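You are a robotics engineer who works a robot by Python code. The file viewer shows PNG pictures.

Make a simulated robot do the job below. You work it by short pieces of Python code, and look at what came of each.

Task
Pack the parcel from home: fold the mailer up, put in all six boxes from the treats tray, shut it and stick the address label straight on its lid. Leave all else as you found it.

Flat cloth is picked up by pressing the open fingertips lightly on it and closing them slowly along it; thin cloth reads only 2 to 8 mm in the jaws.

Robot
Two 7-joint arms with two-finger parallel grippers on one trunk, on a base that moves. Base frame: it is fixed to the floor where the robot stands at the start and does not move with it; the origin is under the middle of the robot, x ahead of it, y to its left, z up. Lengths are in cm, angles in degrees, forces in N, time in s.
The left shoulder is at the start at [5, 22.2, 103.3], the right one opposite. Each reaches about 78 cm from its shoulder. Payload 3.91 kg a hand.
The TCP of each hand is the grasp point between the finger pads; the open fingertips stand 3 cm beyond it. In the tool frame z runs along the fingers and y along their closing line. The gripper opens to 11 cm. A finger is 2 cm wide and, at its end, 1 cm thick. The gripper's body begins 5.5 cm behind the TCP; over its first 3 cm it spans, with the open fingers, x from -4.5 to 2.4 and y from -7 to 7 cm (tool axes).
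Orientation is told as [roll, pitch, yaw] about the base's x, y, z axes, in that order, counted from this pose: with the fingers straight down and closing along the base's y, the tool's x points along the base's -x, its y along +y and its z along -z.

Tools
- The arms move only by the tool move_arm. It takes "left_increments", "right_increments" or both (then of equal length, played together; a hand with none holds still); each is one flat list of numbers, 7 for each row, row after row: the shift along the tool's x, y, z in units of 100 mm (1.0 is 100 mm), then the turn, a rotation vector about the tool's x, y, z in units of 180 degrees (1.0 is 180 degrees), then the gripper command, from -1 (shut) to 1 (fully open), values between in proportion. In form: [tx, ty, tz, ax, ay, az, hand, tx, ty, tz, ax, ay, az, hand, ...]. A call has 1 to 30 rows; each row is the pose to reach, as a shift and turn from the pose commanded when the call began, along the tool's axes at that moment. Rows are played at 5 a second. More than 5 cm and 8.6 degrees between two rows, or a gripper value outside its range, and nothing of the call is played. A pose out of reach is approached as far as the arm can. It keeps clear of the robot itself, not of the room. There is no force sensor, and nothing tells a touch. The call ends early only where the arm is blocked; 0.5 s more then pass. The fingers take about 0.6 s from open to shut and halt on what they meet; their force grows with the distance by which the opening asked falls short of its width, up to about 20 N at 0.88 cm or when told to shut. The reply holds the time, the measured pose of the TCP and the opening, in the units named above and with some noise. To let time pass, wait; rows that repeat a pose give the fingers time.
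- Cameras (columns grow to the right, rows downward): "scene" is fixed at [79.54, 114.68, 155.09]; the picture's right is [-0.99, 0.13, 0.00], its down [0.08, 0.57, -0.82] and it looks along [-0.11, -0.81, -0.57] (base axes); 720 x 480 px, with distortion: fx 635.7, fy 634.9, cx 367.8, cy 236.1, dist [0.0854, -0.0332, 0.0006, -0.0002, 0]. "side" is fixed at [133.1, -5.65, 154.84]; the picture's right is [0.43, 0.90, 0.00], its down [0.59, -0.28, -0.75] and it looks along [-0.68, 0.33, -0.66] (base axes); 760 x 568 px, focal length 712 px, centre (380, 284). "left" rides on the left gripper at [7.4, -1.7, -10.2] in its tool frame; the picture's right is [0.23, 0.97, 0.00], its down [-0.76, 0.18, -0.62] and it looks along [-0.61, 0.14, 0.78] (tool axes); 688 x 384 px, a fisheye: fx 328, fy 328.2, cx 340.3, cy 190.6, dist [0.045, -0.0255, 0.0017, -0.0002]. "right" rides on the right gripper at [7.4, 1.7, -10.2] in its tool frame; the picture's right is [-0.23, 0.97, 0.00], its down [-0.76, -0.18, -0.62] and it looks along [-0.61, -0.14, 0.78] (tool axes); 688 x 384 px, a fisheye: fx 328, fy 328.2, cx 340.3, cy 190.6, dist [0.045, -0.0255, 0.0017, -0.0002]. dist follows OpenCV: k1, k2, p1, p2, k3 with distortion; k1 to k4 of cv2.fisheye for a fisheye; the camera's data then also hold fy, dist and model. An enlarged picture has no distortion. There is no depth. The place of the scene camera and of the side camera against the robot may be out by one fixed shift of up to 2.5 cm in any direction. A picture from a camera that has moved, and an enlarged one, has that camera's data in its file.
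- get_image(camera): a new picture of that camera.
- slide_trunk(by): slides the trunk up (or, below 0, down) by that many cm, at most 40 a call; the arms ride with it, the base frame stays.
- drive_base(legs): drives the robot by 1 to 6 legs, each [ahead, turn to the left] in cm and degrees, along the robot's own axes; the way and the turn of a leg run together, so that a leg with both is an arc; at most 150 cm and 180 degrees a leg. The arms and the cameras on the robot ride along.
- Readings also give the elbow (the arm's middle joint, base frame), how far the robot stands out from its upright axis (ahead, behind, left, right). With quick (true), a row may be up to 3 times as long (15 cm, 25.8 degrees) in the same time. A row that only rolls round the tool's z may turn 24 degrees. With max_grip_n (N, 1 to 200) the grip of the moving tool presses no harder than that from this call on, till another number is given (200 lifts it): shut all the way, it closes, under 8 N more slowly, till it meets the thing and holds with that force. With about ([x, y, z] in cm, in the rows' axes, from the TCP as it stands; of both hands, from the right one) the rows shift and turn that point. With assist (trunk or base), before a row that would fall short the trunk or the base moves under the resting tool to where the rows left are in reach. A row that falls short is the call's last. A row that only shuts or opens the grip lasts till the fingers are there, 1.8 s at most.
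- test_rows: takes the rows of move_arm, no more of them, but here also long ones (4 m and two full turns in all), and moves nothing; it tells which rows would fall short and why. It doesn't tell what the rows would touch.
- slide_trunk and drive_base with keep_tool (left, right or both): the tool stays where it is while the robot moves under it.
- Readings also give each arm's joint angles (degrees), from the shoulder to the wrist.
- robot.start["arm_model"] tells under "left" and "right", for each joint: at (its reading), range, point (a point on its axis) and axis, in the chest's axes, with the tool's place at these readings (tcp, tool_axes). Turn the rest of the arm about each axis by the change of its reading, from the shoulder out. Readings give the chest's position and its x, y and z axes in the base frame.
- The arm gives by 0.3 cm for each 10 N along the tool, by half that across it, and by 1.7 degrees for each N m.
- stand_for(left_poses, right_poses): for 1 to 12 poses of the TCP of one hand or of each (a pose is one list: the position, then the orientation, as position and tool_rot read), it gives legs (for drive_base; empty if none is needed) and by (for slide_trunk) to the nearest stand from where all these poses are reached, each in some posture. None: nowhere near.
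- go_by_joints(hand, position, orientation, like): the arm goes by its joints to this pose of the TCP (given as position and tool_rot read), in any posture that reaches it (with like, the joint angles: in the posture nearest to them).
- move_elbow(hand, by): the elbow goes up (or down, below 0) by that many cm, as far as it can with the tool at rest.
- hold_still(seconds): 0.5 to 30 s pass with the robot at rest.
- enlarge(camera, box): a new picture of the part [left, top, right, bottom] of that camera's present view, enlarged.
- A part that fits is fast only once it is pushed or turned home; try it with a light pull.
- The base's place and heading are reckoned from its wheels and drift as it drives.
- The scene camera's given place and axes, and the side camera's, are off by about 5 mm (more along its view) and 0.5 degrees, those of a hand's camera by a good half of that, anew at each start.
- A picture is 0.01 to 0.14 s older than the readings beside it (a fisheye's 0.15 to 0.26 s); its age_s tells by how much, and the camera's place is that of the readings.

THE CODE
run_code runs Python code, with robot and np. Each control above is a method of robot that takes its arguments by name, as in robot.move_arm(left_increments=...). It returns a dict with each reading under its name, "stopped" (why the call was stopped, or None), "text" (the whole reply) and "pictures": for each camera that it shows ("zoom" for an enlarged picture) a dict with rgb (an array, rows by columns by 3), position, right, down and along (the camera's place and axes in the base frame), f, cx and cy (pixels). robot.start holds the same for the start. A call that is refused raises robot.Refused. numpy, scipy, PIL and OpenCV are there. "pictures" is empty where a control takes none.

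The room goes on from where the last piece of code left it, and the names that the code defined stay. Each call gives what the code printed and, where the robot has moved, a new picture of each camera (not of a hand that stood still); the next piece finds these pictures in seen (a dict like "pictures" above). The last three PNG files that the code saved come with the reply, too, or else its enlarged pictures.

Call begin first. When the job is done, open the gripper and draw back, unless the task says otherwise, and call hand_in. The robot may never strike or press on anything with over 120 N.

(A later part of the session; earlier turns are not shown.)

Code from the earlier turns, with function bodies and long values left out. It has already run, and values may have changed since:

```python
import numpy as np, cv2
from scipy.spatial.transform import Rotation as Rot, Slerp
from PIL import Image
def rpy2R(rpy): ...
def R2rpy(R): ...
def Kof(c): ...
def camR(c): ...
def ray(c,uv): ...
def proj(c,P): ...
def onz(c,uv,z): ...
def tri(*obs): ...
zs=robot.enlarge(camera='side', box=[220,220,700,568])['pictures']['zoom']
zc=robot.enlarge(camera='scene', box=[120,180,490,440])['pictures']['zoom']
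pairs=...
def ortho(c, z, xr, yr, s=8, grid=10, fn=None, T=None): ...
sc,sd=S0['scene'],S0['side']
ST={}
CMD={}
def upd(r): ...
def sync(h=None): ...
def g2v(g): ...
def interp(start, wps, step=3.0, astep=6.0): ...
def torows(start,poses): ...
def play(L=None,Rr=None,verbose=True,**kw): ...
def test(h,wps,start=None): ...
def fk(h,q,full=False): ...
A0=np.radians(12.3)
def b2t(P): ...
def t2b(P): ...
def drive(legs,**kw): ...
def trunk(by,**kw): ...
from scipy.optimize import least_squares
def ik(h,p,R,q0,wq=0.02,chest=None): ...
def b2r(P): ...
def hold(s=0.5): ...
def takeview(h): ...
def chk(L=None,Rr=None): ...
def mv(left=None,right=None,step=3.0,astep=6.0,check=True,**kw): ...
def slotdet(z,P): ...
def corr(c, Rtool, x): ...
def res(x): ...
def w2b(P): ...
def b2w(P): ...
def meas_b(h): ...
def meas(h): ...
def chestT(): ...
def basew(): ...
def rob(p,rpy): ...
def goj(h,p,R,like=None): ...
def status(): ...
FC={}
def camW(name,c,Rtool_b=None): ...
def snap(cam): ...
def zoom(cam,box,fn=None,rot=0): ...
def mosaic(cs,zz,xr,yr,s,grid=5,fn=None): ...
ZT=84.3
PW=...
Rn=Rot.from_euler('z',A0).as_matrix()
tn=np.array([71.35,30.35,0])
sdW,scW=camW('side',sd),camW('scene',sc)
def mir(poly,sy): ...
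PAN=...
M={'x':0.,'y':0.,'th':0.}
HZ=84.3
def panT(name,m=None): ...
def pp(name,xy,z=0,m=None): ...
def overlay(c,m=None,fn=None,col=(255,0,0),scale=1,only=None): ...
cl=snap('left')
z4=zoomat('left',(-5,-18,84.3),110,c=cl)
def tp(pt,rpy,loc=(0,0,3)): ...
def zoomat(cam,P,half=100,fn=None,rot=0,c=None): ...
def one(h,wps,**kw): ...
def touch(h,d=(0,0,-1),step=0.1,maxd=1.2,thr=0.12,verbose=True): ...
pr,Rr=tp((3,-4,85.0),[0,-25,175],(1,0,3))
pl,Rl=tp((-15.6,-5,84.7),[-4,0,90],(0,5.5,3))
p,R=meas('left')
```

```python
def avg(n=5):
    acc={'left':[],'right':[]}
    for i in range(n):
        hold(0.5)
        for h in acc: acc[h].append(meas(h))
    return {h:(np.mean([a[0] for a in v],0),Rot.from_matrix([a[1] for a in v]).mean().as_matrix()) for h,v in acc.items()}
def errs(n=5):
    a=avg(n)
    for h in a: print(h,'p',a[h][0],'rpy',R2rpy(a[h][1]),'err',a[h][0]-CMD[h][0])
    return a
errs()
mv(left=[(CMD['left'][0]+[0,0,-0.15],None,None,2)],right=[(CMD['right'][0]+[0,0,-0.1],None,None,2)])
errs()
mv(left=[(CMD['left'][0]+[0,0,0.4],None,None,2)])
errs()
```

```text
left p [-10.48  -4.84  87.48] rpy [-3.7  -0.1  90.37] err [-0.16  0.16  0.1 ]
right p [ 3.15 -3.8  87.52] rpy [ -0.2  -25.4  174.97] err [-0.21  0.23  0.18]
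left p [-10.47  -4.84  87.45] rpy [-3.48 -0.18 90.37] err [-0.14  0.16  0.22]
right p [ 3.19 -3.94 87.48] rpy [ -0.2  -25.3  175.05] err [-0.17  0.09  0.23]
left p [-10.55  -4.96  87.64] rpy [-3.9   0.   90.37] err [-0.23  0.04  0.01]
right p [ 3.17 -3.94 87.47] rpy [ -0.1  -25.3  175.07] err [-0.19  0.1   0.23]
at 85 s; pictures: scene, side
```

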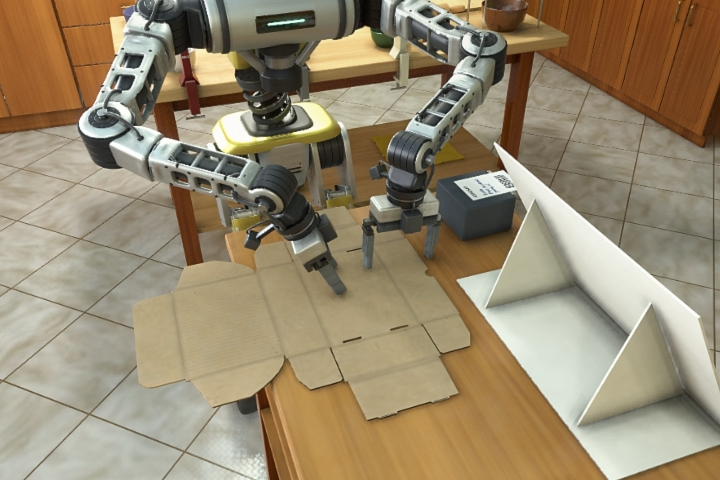

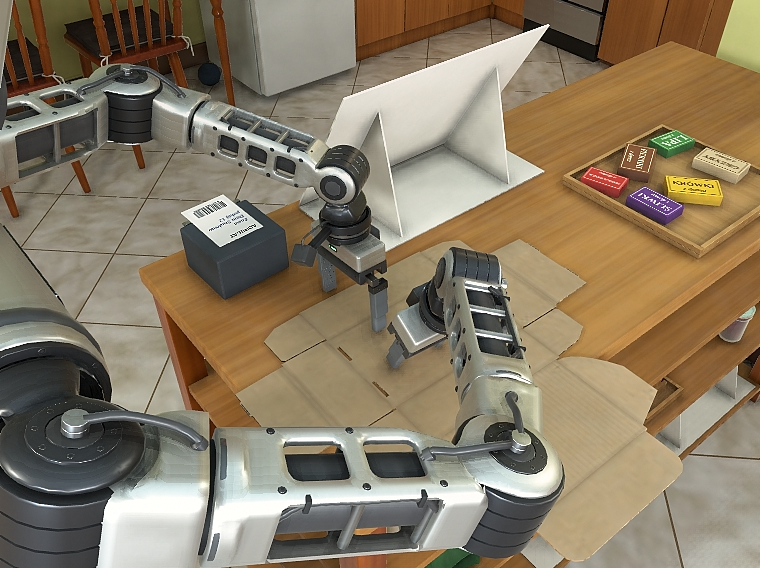

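```python
def rel(h,d,R=None,g=None,n=1): return (CMD[h][0]+np.array(d,float),R,g,n)
mv(left=[rel('left',[0,0,-0.16])])
log=[]
for dx in (0.7,0.2,0.15,0.1,0.1):
    mv(left=[rel('left',[dx,0,0],n=2)]); p,R=meas('left'); log.append(((p+R@np.array([0,5.5,3])).round(2),(p-CMD['left'][0]).round(2),R2rpy(R).round(1)))
for l in log: print(l)
zoomat('left',(-14.7,-5,84.3),50,'a.png')
p0=CMD['left'][0].copy()
wp=[(p0+[7.1*(1-np.cos(a)),0,7.1*np.sin(a)],None,None) for a in np.radians(np.arange(2,31,2))]
mv(left=wp); hold(0.5)
status()
zoomat('scene',(-8,-3,87),70,'b.png')
```

```text
(array([-14.95,  -5.  ,  84.34]), array([-0.04,  0.03,  0.24]), array([-3.9,  0. , 90.3]))
(array([-14.88,  -4.9 ,  84.07]), array([-0.17,  0.14, -0.03]), array([-3.9,  0. , 90.4]))
(array([-14.63,  -4.94,  84.02]), array([-0.08,  0.09, -0.08]), array([-3.9,  0. , 90.4]))
(array([-14.54,  -4.85,  84.2 ]), array([-0.09,  0.19,  0.1 ]), array([-3.9,  0. , 90.4]))
(array([-14.54,  -4.88,  84.21]), array([-0.18,  0.17,  0.1 ]), array([-3.8,  0. , 90.5]))
left p [-8.12 -4.89 91.11] rpy [-3.9 -0.1 90.4] open 11.02 err [-0.    0.11  0.09] J [84.5, 19.0, -96.5, 77.7, 88.7, -77.5, 57.1] elb [-33. -22. 115.]
right p [ 3.14 -3.93 87.47] rpy [ -0.1 -25.4 175.1] open 6.0 err [-0.22  0.1   0.23] J [69.6, 29.9, -83.9, 81.4, 87.7, -62.0, -35.9] elb [ 33. -23. 109.]
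base [ -1.26 -54.89  92.37] chest z 117.75 t 92.3
at 92 s; pictures: scene, left, side, a.png, b.png
```

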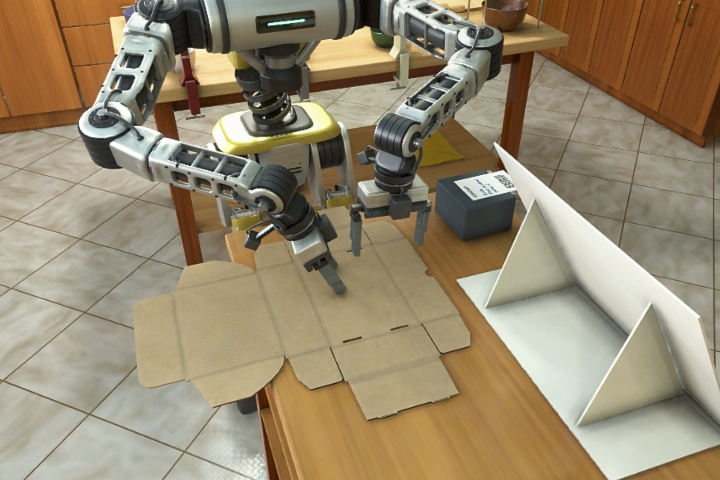

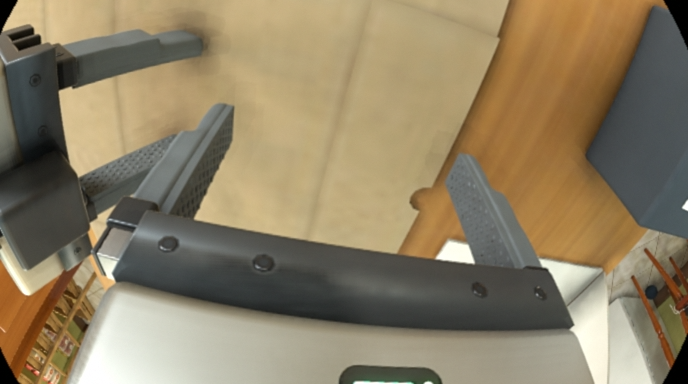

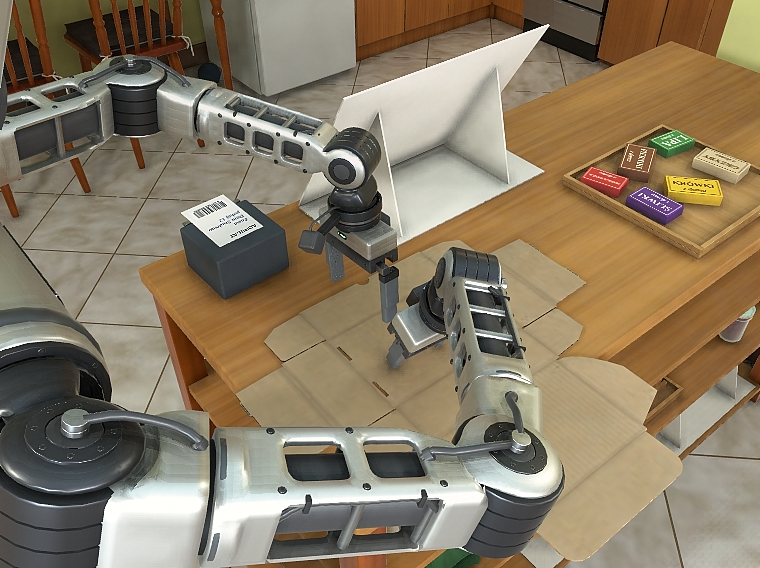

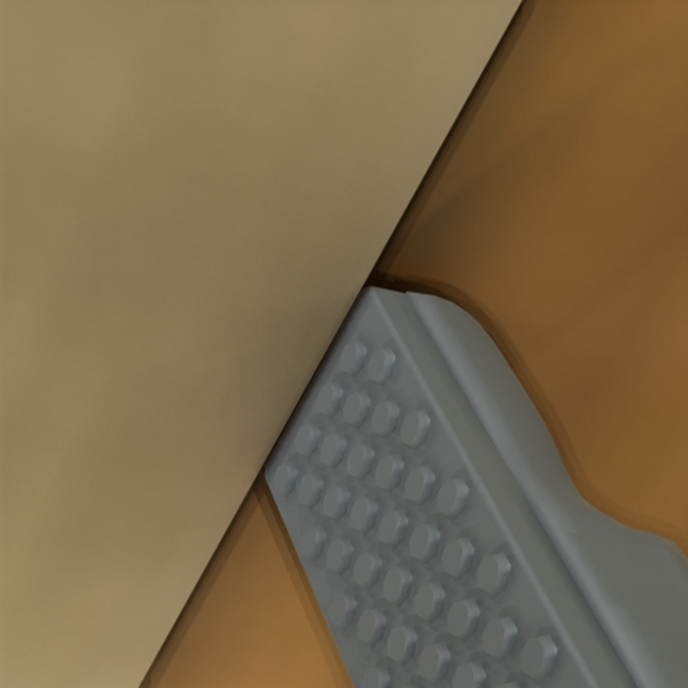

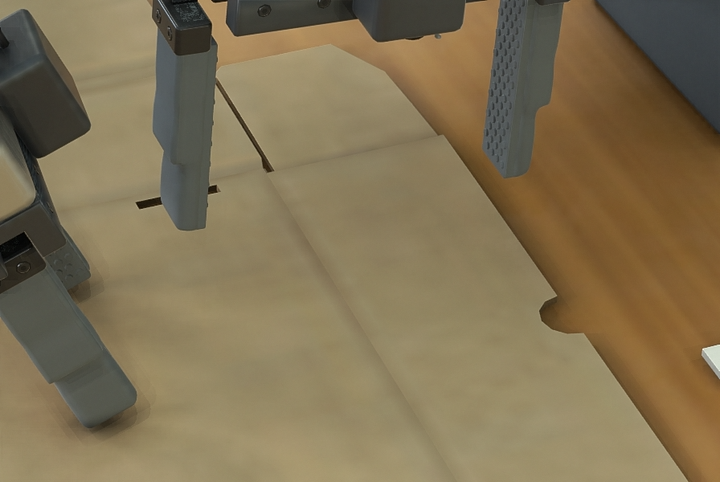

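```python
mv(left=[(p0+[-0.4,0,2],None,None),(p0+[-0.4,0,0],None,None,3),(p0,None,None,2)])
hold(0.5)
z=zoomat('left',(-14.7,-5,84.3),40,'a.png')
p,R=meas('left')
for loc in((1,5.5,3),(-1,5.5,3),(1,6.5,3)): print(loc,proj(z,p+R@np.array(loc)))
print('edge',proj(z,[[-14.7,-6,84.35],[-14.7,-4,84.35]]))
print(p-CMD['left'][0])
mv(left=[rel('left',[0.25,0,0],n=3)]); hold(0.5)
z=zoomat('left',(-14.7,-5,84.3),40,'b.png'); print(meas('left')[0]-CMD['left'][0],R2rpy(meas('left')[1]),ST['left_opening'])
mv(left=[rel('left',[0.2,0,0],n=3)]); hold(0.5)
z=zoomat('left',(-14.7,-5,84.3),40,'c.png'); print(meas('left')[0]-CMD['left'][0],R2rpy(meas('left')[1]),ST['left_opening'])
```

```text
(1, 5.5, 3) [369.13 228.16]
(-1, 5.5, 3) [236.45 472.08]
(1, 6.5, 3) [512.22 258.85]
edge [[400.03 232.09]
 [262.23 477.84]]
[-0.23  0.13  0.07]
[-0.22  0.25  0.02] [-3.6  -0.1  90.27] 11.02
[-0.24  0.08  0.07] [-3.6  -0.1  90.27] 11.02
at 97 s; pictures: scene, left, side, a.png, b.png, c.png
```

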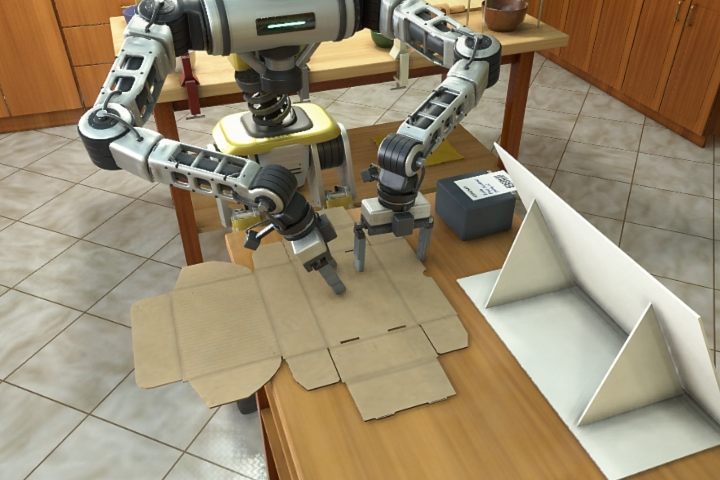

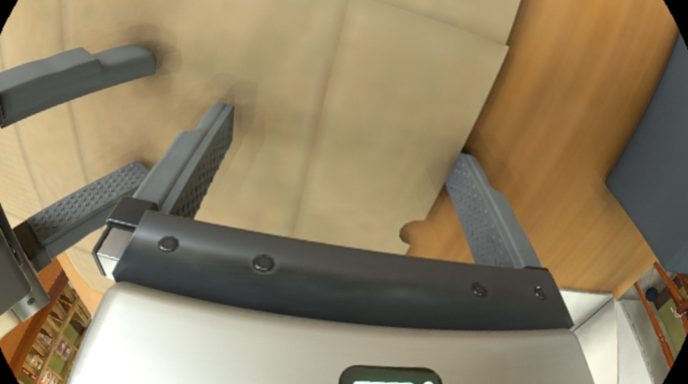

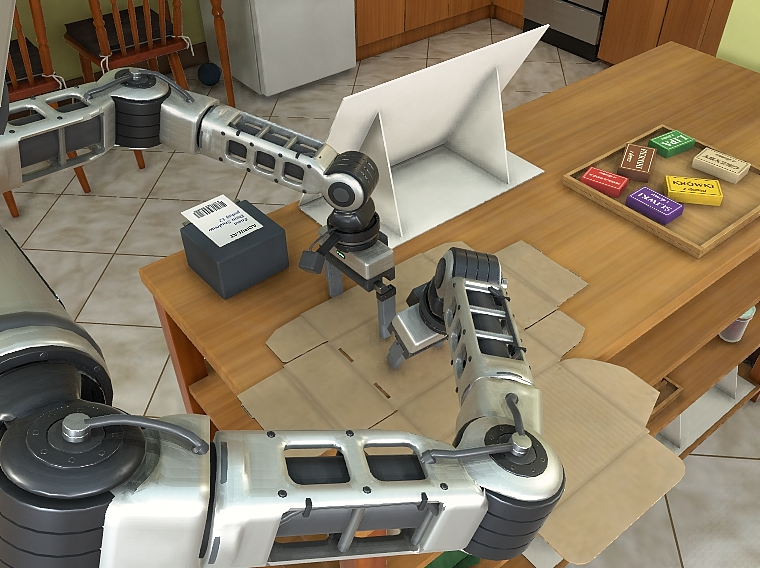

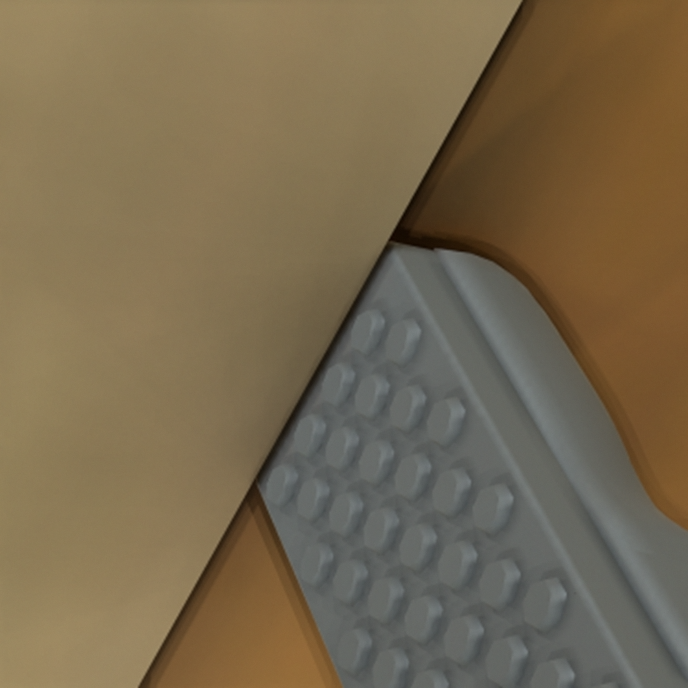

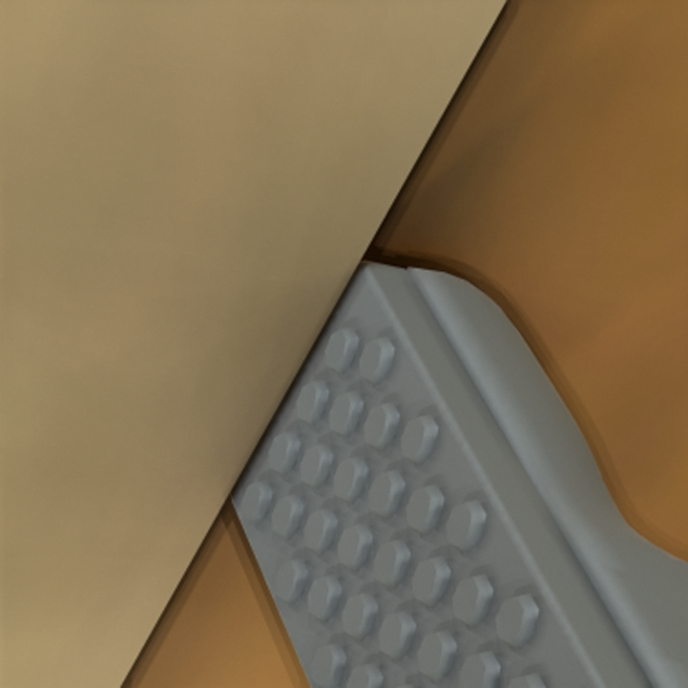

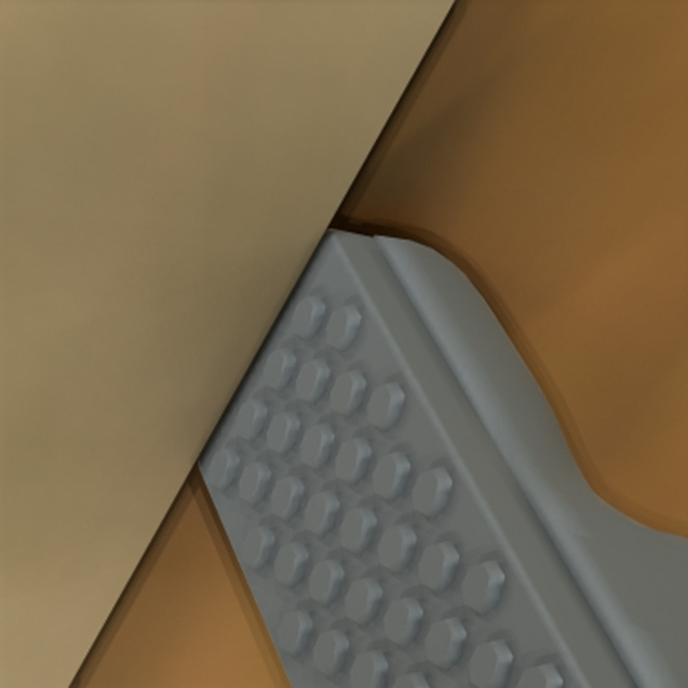

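```python
mv(right=[rel('right',[0,0,-0.12],n=2)])
mv(left=[rel('left',[0.1,0,0],n=2)])
p0=CMD['left'][0].copy()
def arc(a): 
    a=np.radians(a); return p0+[7.1*(1-np.cos(a))+0.15*min(1,a/0.1),0,7.1*np.sin(a)]
mv(left=[(arc(a),None,None) for a in np.arange(1,10.1,1)]); hold(0.5)
status()
z=zoomat('left',(-14.2,-5,85.5),60,'a.png')
zoomat('scene',(-8,-3,87),70,'b.png')
```

```text
left p [-8.41 -4.89 88.73] rpy [-3.9 -0.1 90.3] open 11.02 err [-0.14  0.11  0.03] J [83.4, 18.7, -98.5, 76.7, 88.4, -74.9, 56.6] elb [-32. -22. 114.]
right p [ 3.26 -3.96 87.39] rpy [ -0.2 -25.4 175.1] open 6.03 err [-0.1   0.07  0.27] J [70.0, 30.0, -83.7, 81.7, 87.9, -62.4, -35.7] elb [ 33. -23. 108.]
base [ -1.26 -54.89  92.37] chest z 117.28 t 101.1
at 101 s; pictures: scene, left, side, a.png, b.png
```

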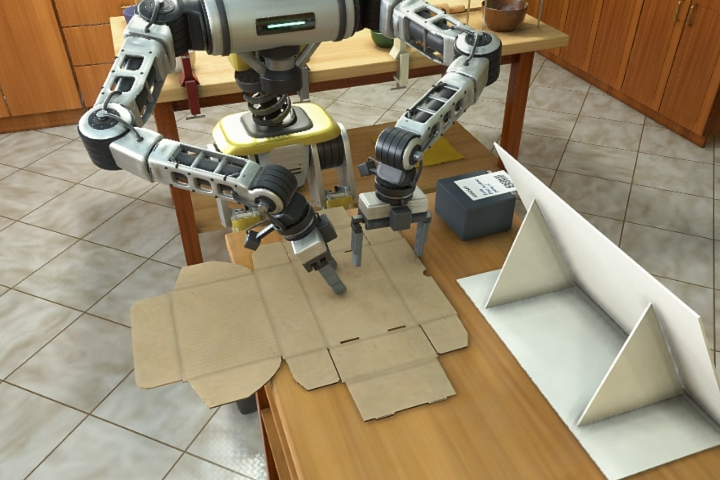

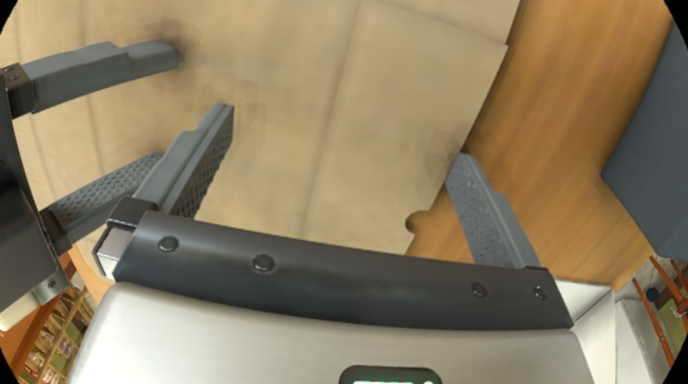

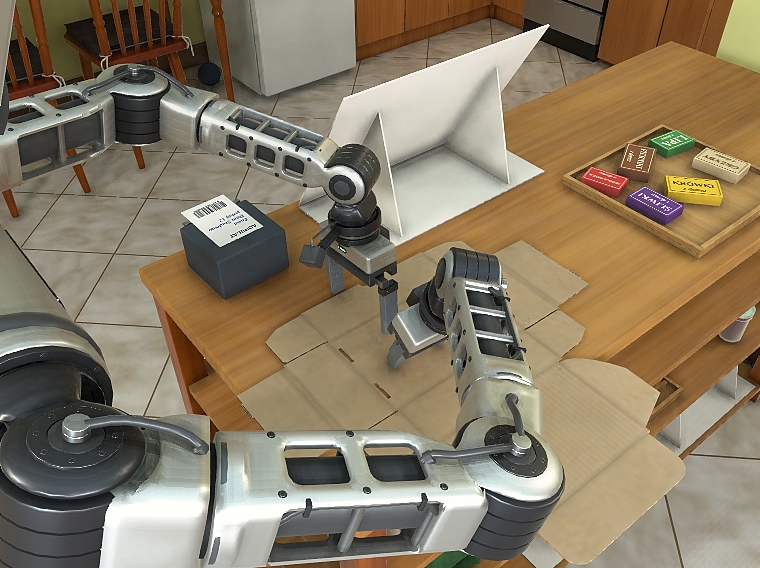

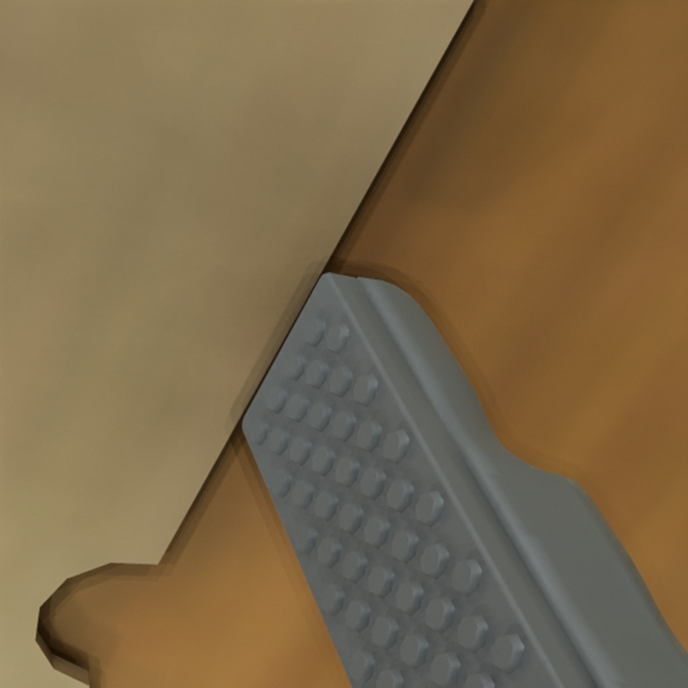

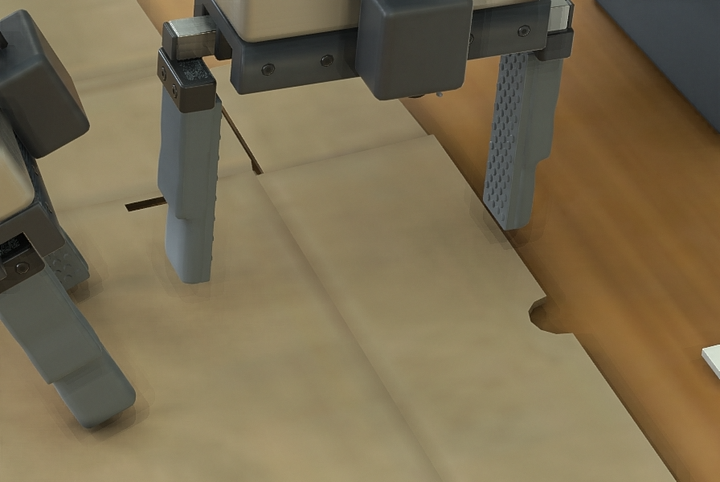

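```python
def boxpts(x,y,z,st=0.7):
    g=[np.linspace(a,b,max(2,int(np.ceil((b-a)/st))+1)) for a,b in(x,y,z)]
    P=np.stack(np.meshgrid(*g),-1).reshape(-1,3)
    m=np.zeros(len(P),bool)
    for i,(a,b) in enumerate((x,y,z)): m|=np.isclose(P[:,i],a)|np.isclose(P[:,i],b)
    return P[m]
def cyl(r,z0,z1,n=20):
    a=np.linspace(0,2*np.pi,n,endpoint=False); return np.array([(r*np.cos(t),r*np.sin(t),z) for z in np.arange(z0,z1+.01,1) for t in a])
def handparts(h,g):
    w=g/2; s=-1 if h=='left' else 1
    return {'f+':np.vstack([boxpts((-1,1),(w,w+1),(0,3),.5),boxpts((-1,1),(w,w+1.5),(-5.5,0))]),
     'f-':np.vstack([boxpts((-1,1),(-w-1,-w),(0,3),.5),boxpts((-1,1),(-w-1.5,-w),(-5.5,0))]),
     'body':np.vstack([boxpts((-2.4,2.4),(-max(5.8,w+1.5),max(5.8,w+1.5)),(-8,-5.5),1),boxpts((-3,3),(-5.8,5.8),(-11.5,-8),1),boxpts((-4.5,-2.4),(-1.8,1.8),(-10,-5.5),1)]),
     'wrist':np.vstack([cyl(3.8,-17,-11.5),cyl(5,-23,-17)]),
     'cam':np.vstack([boxpts((6.3,10.3),(s*1.9-2,s*1.9+2),(-13,-9),1),boxpts((3.5,7),(s*1.2-1,s*1.2+1),(-14,-12),1)])}
def polydist(P2,poly):
    poly=np.array(poly,float); d=np.full(len(P2),1e9); ins=np.zeros(len(P2),bool)
    for i in range(len(poly)):
        a,b=poly[i],poly[(i+1)%len(poly)]; ab=b-a
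        t=np.clip((P2-a)@ab/(ab@ab),0,1); d=np.minimum(d,np.linalg.norm(P2-a-t[:,None]*ab,axis=1))
        with np.errstate(all='ignore'):
            ins^=((a[1]>P2[:,1])!=(b[1]>P2[:,1]))&(P2[:,0]<a[0]+(P2[:,1]-a[1])*ab[0]/ab[1])
    return np.where(ins,0,d)
def pandist(P,name,m=None):
    T=panT(name,m); Q=(P-T[:3,3])@T[:3,:3]
    return np.hypot(polydist(Q[:,:2],PAN[name][2]),np.maximum(0,np.abs(Q[:,2]+0.15)-0.15)).min()
def boxd(P,lo,hi): return np.linalg.norm(np.maximum(0,np.maximum(np.array(lo)-P,P-np.array(hi))),axis=1).min()
def envd(P):
    o={'table':boxd(P,(-38,-25.2,0),(17.7,115,84.05)),'block':boxd(P,(-38.5,-18.5,84),(-23.7,-6.8,91.8)),'boardbase':boxd(P,(-36,3.2,84),(-18.4,45.2,84.5))}
    a=np.array([-35.8,84]); b=np.array([-22.5,110.6]); Q=P[:,[0,2]]
    o['board']=np.hypot(polydist(Q,[a,b,(-19,84)]),np.maximum(0,np.maximum(3.2-P[:,1],P[:,1]-45.2))).min()
    return o
def handpts(h,p,R,g): return {k:v@R.T+p for k,v in handparts(h,g).items()}
def armpts(h,q):
    c,C=chestT(); pts=fk(h,q,True)[2]@C.T+c
    return np.vstack([np.linspace(pts[1],pts[3],12),np.linspace(pts[3],pts[5],12)])
def clear(h,p,R,g,m=None,lim=1.5,other=None,q=None):
    out=[]; hp=handpts(h,p,R,g); off={}
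    if q is not None: hp['arm']=armpts(h,q); off['arm']=5.5
    for k,P in hp.items():
        ds={n:pandist(P,n,m) for n in PAN}; ds.update(envd(P))
        if other is not None: 
            from scipy.spatial import cKDTree
            ds['other']=cKDTree(np.vstack(list(handpts('left' if h=='right' else 'right',*other).values()))).query(P)[0].min()
        out+=['%s-%s %.1f'%(k,n,d-off.get(k,0)) for n,d in ds.items() if d-off.get(k,0)<lim]
    return out
def drawhand(im,c,h,p,R,g,scale=1):
    for k,P in handpts(h,p,R,g).items():
        for u,v in proj(c,P): cv2.circle(im,(int(u*scale),int(v*scale)),1,(0,255,0),-1)
    return im
mv(left=[rel('left',[0,-3,10])],right=[rel('right',[0,0,1],n=2),rel('right',[6,-4,10])]); hold(0.6); sync()
z=zoomat('scene',(0,-8,105),130)
im=z['rgb'].copy()
for h in('left','right'): drawhand(im,z,h,*meas(h),ST[h+'_opening'])
Image.fromarray(im).save('a.png')
def fitslots(zs_,m=None,verbose=True):
    m=m or M; O=[]
    S=[(-4,-11.15),(4,-11.15),(-4,11.15),(4,11.15)]
    for z in zs_:
        for q in S:
            b=slotdet(z,pp('base',q,0,m))
            if b is not None: O.append((q,onz(z,b[1],ZT)[:2]))
    A=np.array([o[0] for o in O]); B=np.array([o[1] for o in O])
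    a=A-A.mean(0); b=B-B.mean(0); th=np.arctan2((a[:,0]*b[:,1]-a[:,1]*b[:,0]).sum(),(a*b).sum())
    R2=np.array([[np.cos(th),-np.sin(th)],[np.sin(th),np.cos(th)]]); t=B.mean(0)-R2@A.mean(0)
    if verbose: print(len(O),'slots',t,np.degrees(th).round(2),'res',np.abs(A@R2.T+t-B).max().round(2))
    return {'x':t[0],'y':t[1],'th':np.degrees(th)}
z=zoomat('scene',(0,0,84),110)
M.update(fitslots([z])); overlay(z,fn='b.png')
```

```text
4 slots [ 0.43 -0.02] -0.05 res 0.03
at 103 s; pictures: scene, right, left, side, a.png, b.png
```

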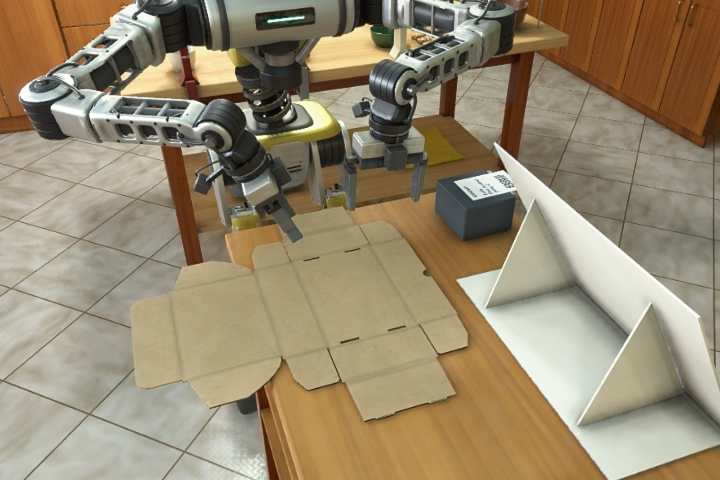

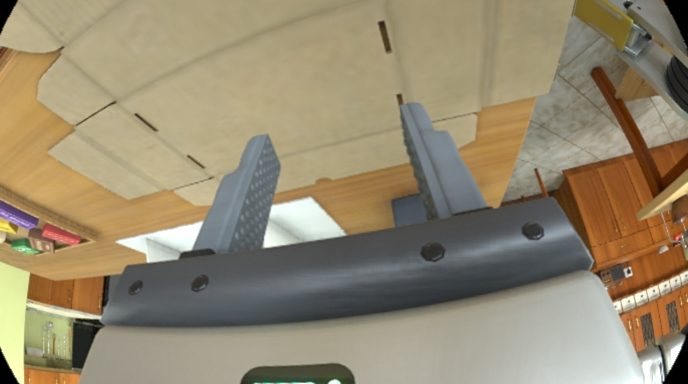

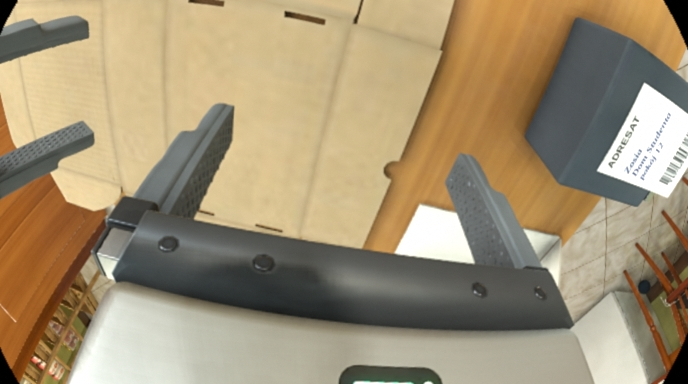

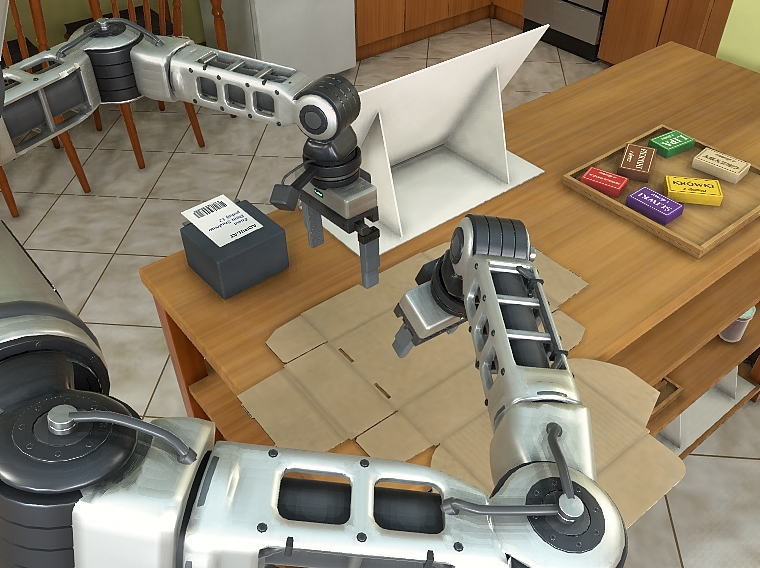

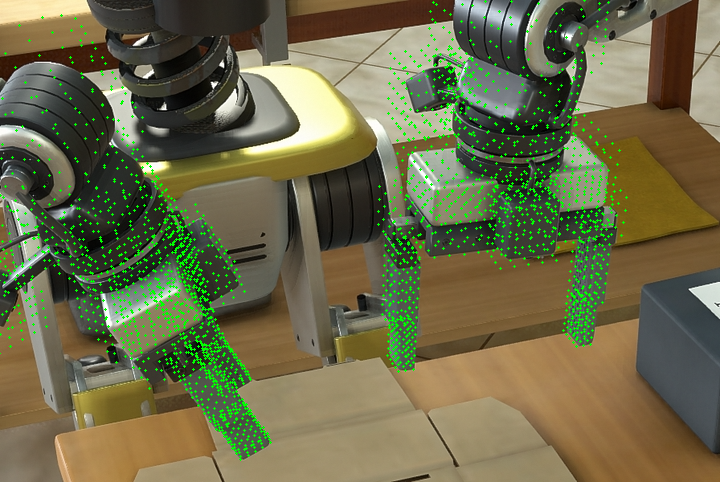

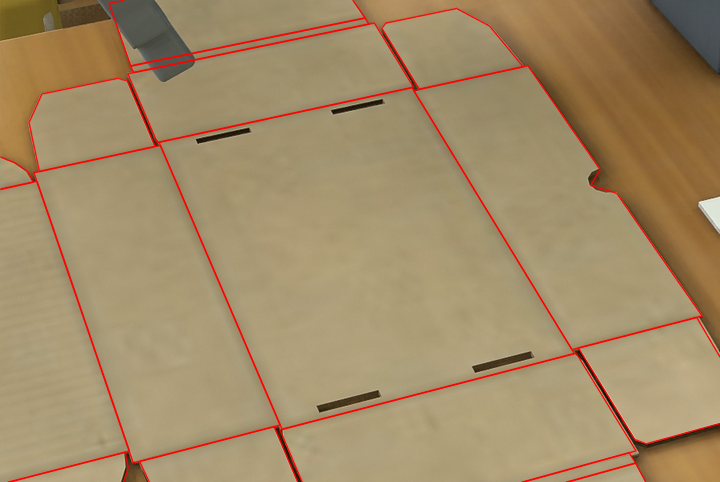

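```python
def frame(z,x):
    z=np.array(z,float); z/=np.linalg.norm(z); x=np.array(x,float); x=x-z*(x@z); x/=np.linalg.norm(x)
    return np.array([x,np.cross(z,x),z]).T
def Rax(ax,deg): return Rot.from_rotvec(np.array(ax,float)/np.linalg.norm(ax)*np.radians(deg)).as_matrix()
pl,Rl=tp((3.5,-2,84.35),[0,-40,15],(1,0,3))
ql,e,pts=ik('left',pl,Rl,ST['left_joint angles']); print(ql,e,pts[3],pts[5])
for th in(90,110,120,130):
    m=dict(M,back=th); print(th,clear('left',pl,Rl,7,m,2.5,q=ql))
q=np.array([10,40,-20,100,20,30,0.])
for th in (0,15,30,45,60,75,90,105,120):
    m=dict(M,back=th)
    r=16.6 if th<40 else max(10,16.6-(th-40)*0.15)
    c=pp('lid',(7.55+r,-9),-0.3-1.05,m)
    R=frame((0,1,0),Rax((0,-1,0),th*0.5)@np.array([0,0,-1]))
    p=c-R[:,2]*3
    q,e,pts=ik('right',p,R,q); print(th,p,q.round(0),round(e,2),pts[3].round(0),clear('right',p,R,0,m,1.5,other=(pl,Rl,7),q=q))
```

```text
[ 67.24  16.68 -85.97  71.47  89.65 -44.44 -31.01] 0.0028745446539741883 [-31.09 -23.79 107.17] [ -9.42  -5.46 101.85]
90 ['f+-base 0.0', 'f+-table 0.3', 'f--base 0.0', 'f--back 1.8', 'f--table 0.3']
110 ['f+-base 0.0', 'f+-table 0.3', 'f--base 0.0', 'f--back 1.3', 'f--table 0.3', 'body-lid 1.4']
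120 ['f+-base 0.0', 'f+-table 0.3', 'f--base 0.0', 'f--back 0.9', 'f--lid 1.6', 'f--table 0.3', 'body-lid 0.0', 'body-wingR 1.8', 'wrist-lid 1.3', 'wrist-tuck 1.1', 'arm-lid 1.1', 'arm-tuck 0.8']
130 ['f+-base 0.0', 'f+-back 2.1', 'f+-lid 2.0', 'f+-table 0.3', 'f--base 0.0', 'f--back 0.4', 'f--lid 0.3', 'f--table 0.3', 'body-lid 0.0', 'body-wingR 1.1', 'wrist-lid 0.1', 'wrist-tuck 0.0', 'wrist-wingR 1.5', 'arm-lid -2.0', 'arm-tuck -3.5', 'arm-wingR 1.2']
0 [ 24.57 -12.04  82.95] [-24.   8.   1. 103.  20.  12. -12.] 0.0 [ 25. -59.  91.] ['f+-lid 0.0', 'f+-wingR 0.0', 'f--lid 0.0', 'f--wingR 0.0', 'body-wingR 0.7', 'body-table 1.1']
15 [ 24.35 -12.04  87.29] [-26.   6.   4. 112.  16.   3. -16.] 0.0 [ 24. -60.  91.] ['f+-lid 0.0', 'f+-wingR 0.0', 'f--lid 0.1', 'f--wingR 0.1', 'body-wingR 0.7', 'body-table 1.2']
30 [ 23.02 -12.04  91.43] [-26.   2.   4. 121.  10.  -5. -21.] 0.0 [ 23. -60.  91.] ['f+-lid 0.0', 'f+-wingR 0.0', 'f--lid 0.1', 'f--wingR 0.1', 'body-wingR 0.7']
45 [ 20.13 -12.03  94.55] [-25.  -3.   1. 127.   2. -12. -27.] 0.0 [ 20. -60.  91.] ['f+-lid 0.0', 'f+-wingR 0.0', 'f--lid 0.1', 'f--wingR 0.1', 'body-wingR 0.7']
60 [ 15.94 -12.03  95.4 ] [-25. -10.  -4. 128.  -7. -13. -34.] 0.0 [ 16. -60.  91.] ['f+-lid 0.0', 'f+-wingR 0.0', 'f--lid 0.2', 'f--wingR 0.2', 'body-beR 1.4', 'body-wingR 0.7', 'cam-table 0.5']
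75 [ 12.21 -12.03  94.91] [-26. -17.  -9. 125. -15. -10. -41.] 0.0 [ 13. -60.  92.] ['f+-lid 0.0', 'f+-wingR 0.0', 'f--lid 0.3', 'f--wingR 0.3', 'body-beR 0.2', 'body-wingR 0.7', 'cam-table 0.3']
90 [  9.32 -12.02  94.3 ] [-27. -22. -11. 122. -22.  -7. -47.] 0.0 [ 10. -60.  93.] ['f+-back 1.4', 'f+-lid 0.0', 'f+-wingR 0.0', 'f--lid 0.3', 'f--wingR 0.3', 'body-beR 0.0', 'body-wingR 0.7', 'cam-table 0.2']
105 [  6.68 -12.02  94.31] [-27. -23. -15. 119. -56.  -7. -24.] 0.01 [  9. -60.  93.] ['f+-back 1.3', 'f+-lid 0.0', 'f+-wingR 0.0', 'f--lid 0.4', 'f--wingR 0.4', 'body-beR 0.2', 'body-wingR 0.7', 'cam-table 0.9']
120 [  4.14 -12.02  93.64] [-26. -21. -20. 115. -88. -11.   0.] 0.01 [ 10. -59.  93.] ['f+-back 1.4', 'f+-lid 0.0', 'f+-wingR 0.0', 'f+-other 0.9', 'f--lid 0.6', 'f--wingR 0.6', 'body-beR 0.6', 'body-wingR 0.7', 'cam-table 1.1']
at 103 s; pictures: none, as the robot has not moved
```

```python
Rh=frame((0,1,0),(0,0,-1))
mv(right=[((26,-14,102),rpy2R([0,-40,130]),3),((30,-18,96),rpy2R([0,-75,95]),0),((30,-22,88),Rh,0),((26,-23,82.2),Rh,0)])
pl,Rl=tp((2,-1,85.0),[0,-40,15],(1,0,3))
mv(left=[(pl+[0,0,6],Rl,7),(pl,Rl,7)])
touch('left',step=0.12,thr=0.17)
p,R=meas('left'); print('tip',p+R@np.array([1,0,3]))
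status()
```

```text
touch left e0 0.04 [(-87.71, 0.07), (-87.67, -0.01), (-87.55, -0.01), (-87.59, -0.17)]
tip [ 2.07 -1.   84.65]
left p [ 0.94 -1.29 87.59] rpy [ -0.2 -40.1  15.1] open 7.04 err [0.06 0.01 0.13] J [67.4, 17.7, -85.0, 70.0, 92.1, -45.5, -34.6] elb [-32. -24. 107.]
right p [ 26.12 -22.86  82.15] rpy [-69.6 -89.6 159.9] open 0.0 err [ 0.12  0.14 -0.05] J [33.7, 59.0, -119.3, 109.4, -72.8, -96.1, 134.5] elb [ 45. -39. 103.]
base [ -1.26 -54.89  92.37] chest z 118.28 t 114.8
at 115 s; pictures: scene, right, left, side
```

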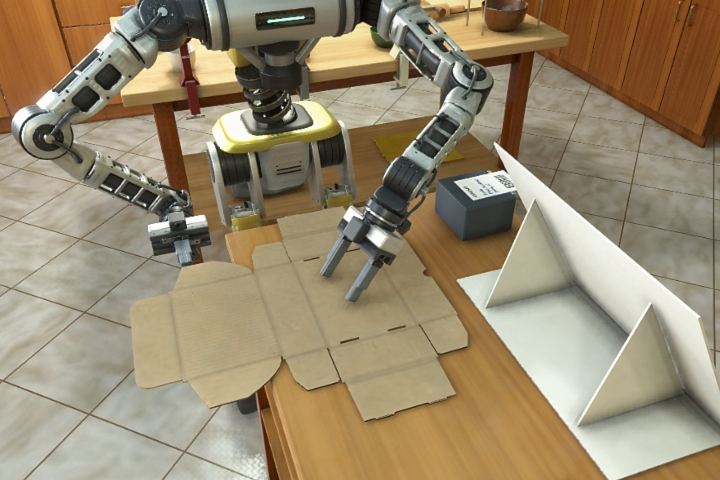

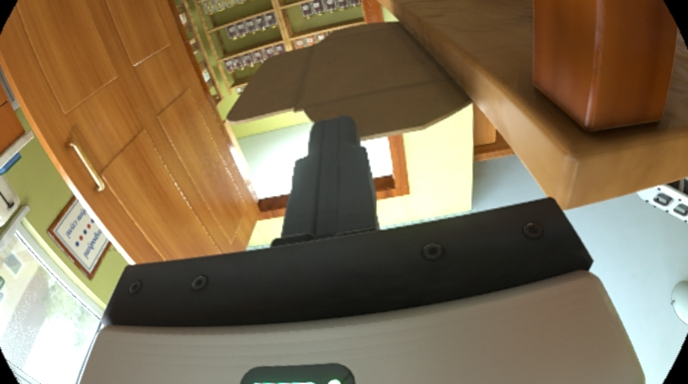

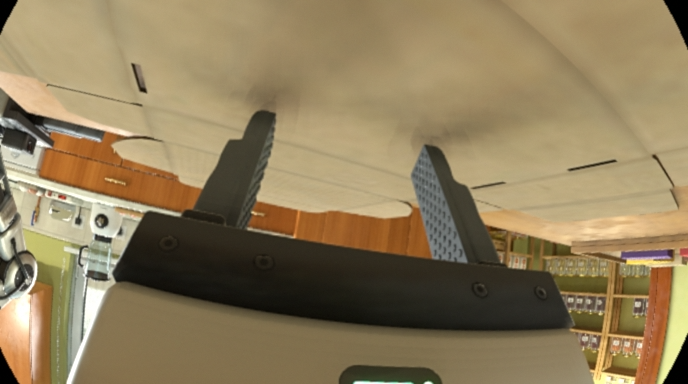

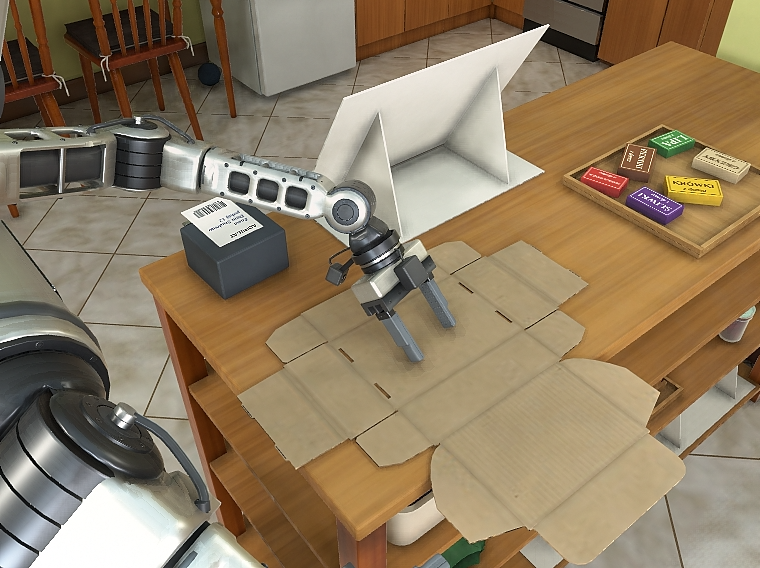

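```python
mv(left=[rel('left',[0,0,-0.45],n=3)])
p,R=meas('left'); print('tip',p+R@np.array([1,0,3]),p-CMD['left'][0])
def pushpose(th,r=17.0,y=-8.5):
    m=dict(M,back=th); c=pp('lid',(7.55+r,y),-0.3-1.05,m)
    R=frame((0,1,0),Rax((0,-1,0),th*0.5)@np.array([0,0,-1]))
    return c-R[:,2]*3,R
p,R=pushpose(0); print(p)
mv(right=[((p[0],p[1],82.2),R)],step=2)
mv(right=[pushpose(t) for t in np.arange(0,41,4)]); hold(0.5)
status()
z=zoomat('scene',(10,0,90),190); overlay(z,dict(M,back=40),'a.png')
```

```text
tip [ 1.96 -0.95 84.37] [-0.05  0.05  0.3 ]
[ 24.97 -11.54  82.95]
left p [ 0.92 -1.08 87.38] rpy [ -0.2 -40.3  15.3] open 7.0 err [0.05 0.22 0.37] J [67.1, 17.7, -84.7, 69.6, 92.3, -45.4, -35.1] elb [-32. -24. 107.]
right p [ 22.03 -11.53  94.02] rpy [ -90.   -69.5 -179.8] open 0.0 err [ 0.17  0.01 -0.17] J [54.0, 63.2, -109.7, 125.8, -53.1, -81.4, 97.7] elb [ 46. -36. 109.]
base [ -1.26 -54.89  92.37] chest z 118.16 t 120.3
at 120 s; pictures: scene, right, side, a.png
```

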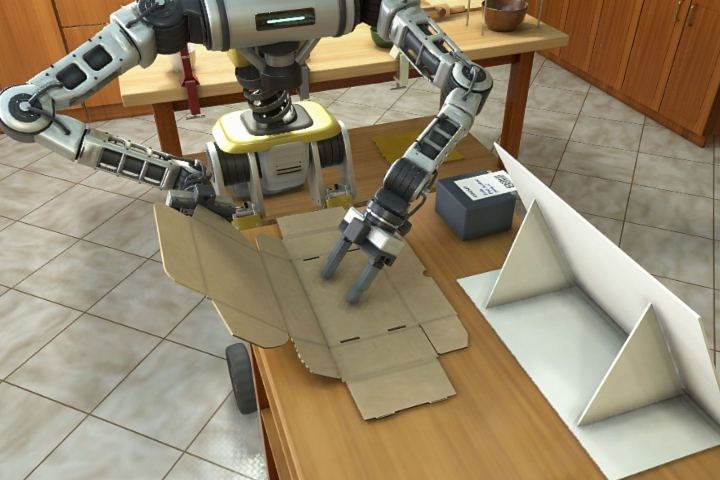

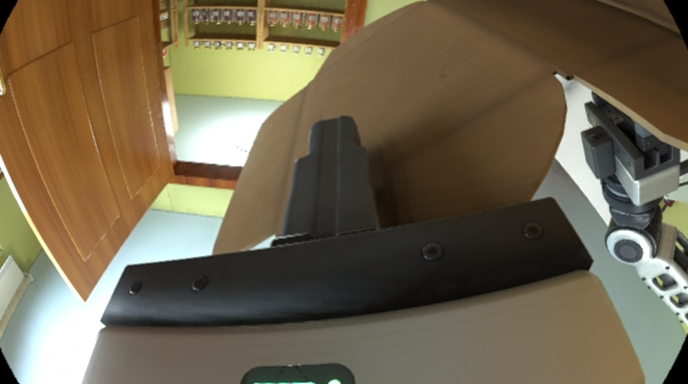

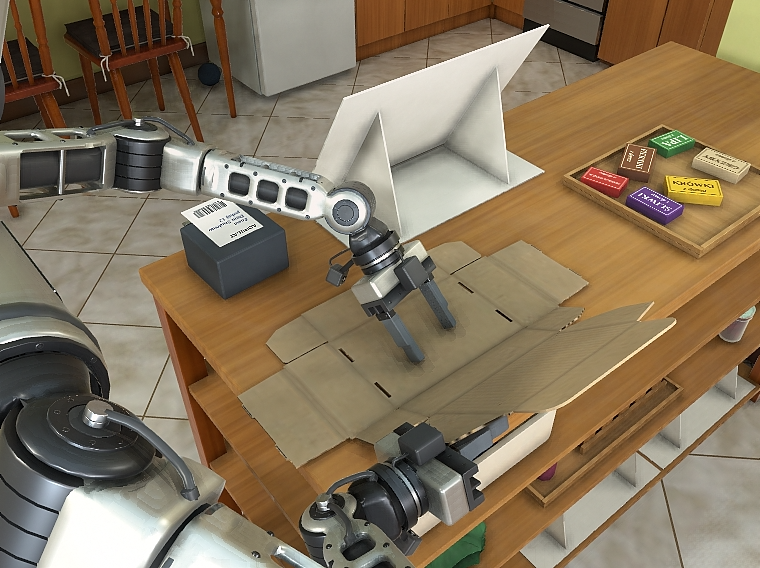

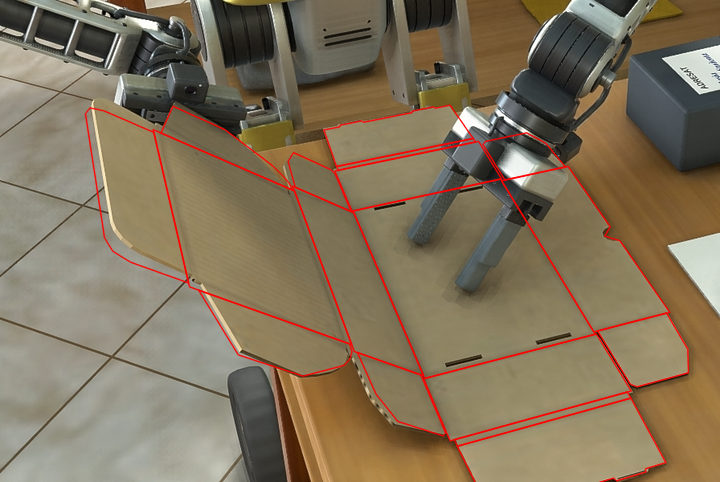

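```python
def fitpts(names,obs,m=None,prior=None):
    m=dict(m or M); x0=np.array([m[n] for n in names],float)
    def f(x):
        mm=dict(m,**dict(zip(names,x))); o=[]
        for c,pan,xy,uv in obs: o+=list(proj(c,pp(pan,xy[:2],xy[2] if len(xy)>2 else 0,mm))-uv)
        return np.r_[o,(x-x0)*0.01]
    s=least_squares(f,x0); m.update(dict(zip(names,map(float,s.x))))
    print({n:round(m[n],2) for n in names},'res',s.fun[:-len(names)].round(0)); return m
mv(right=[pushpose(t) for t in np.arange(36,3,-4)]); hold(1.5)
z=zoomat('scene',(10,0,90),190); 
im=overlay(z,dict(M,back=20),None); Image.fromarray(im).save('a.png')
```

```text
at 124 s; pictures: scene, right, side, a.png
```

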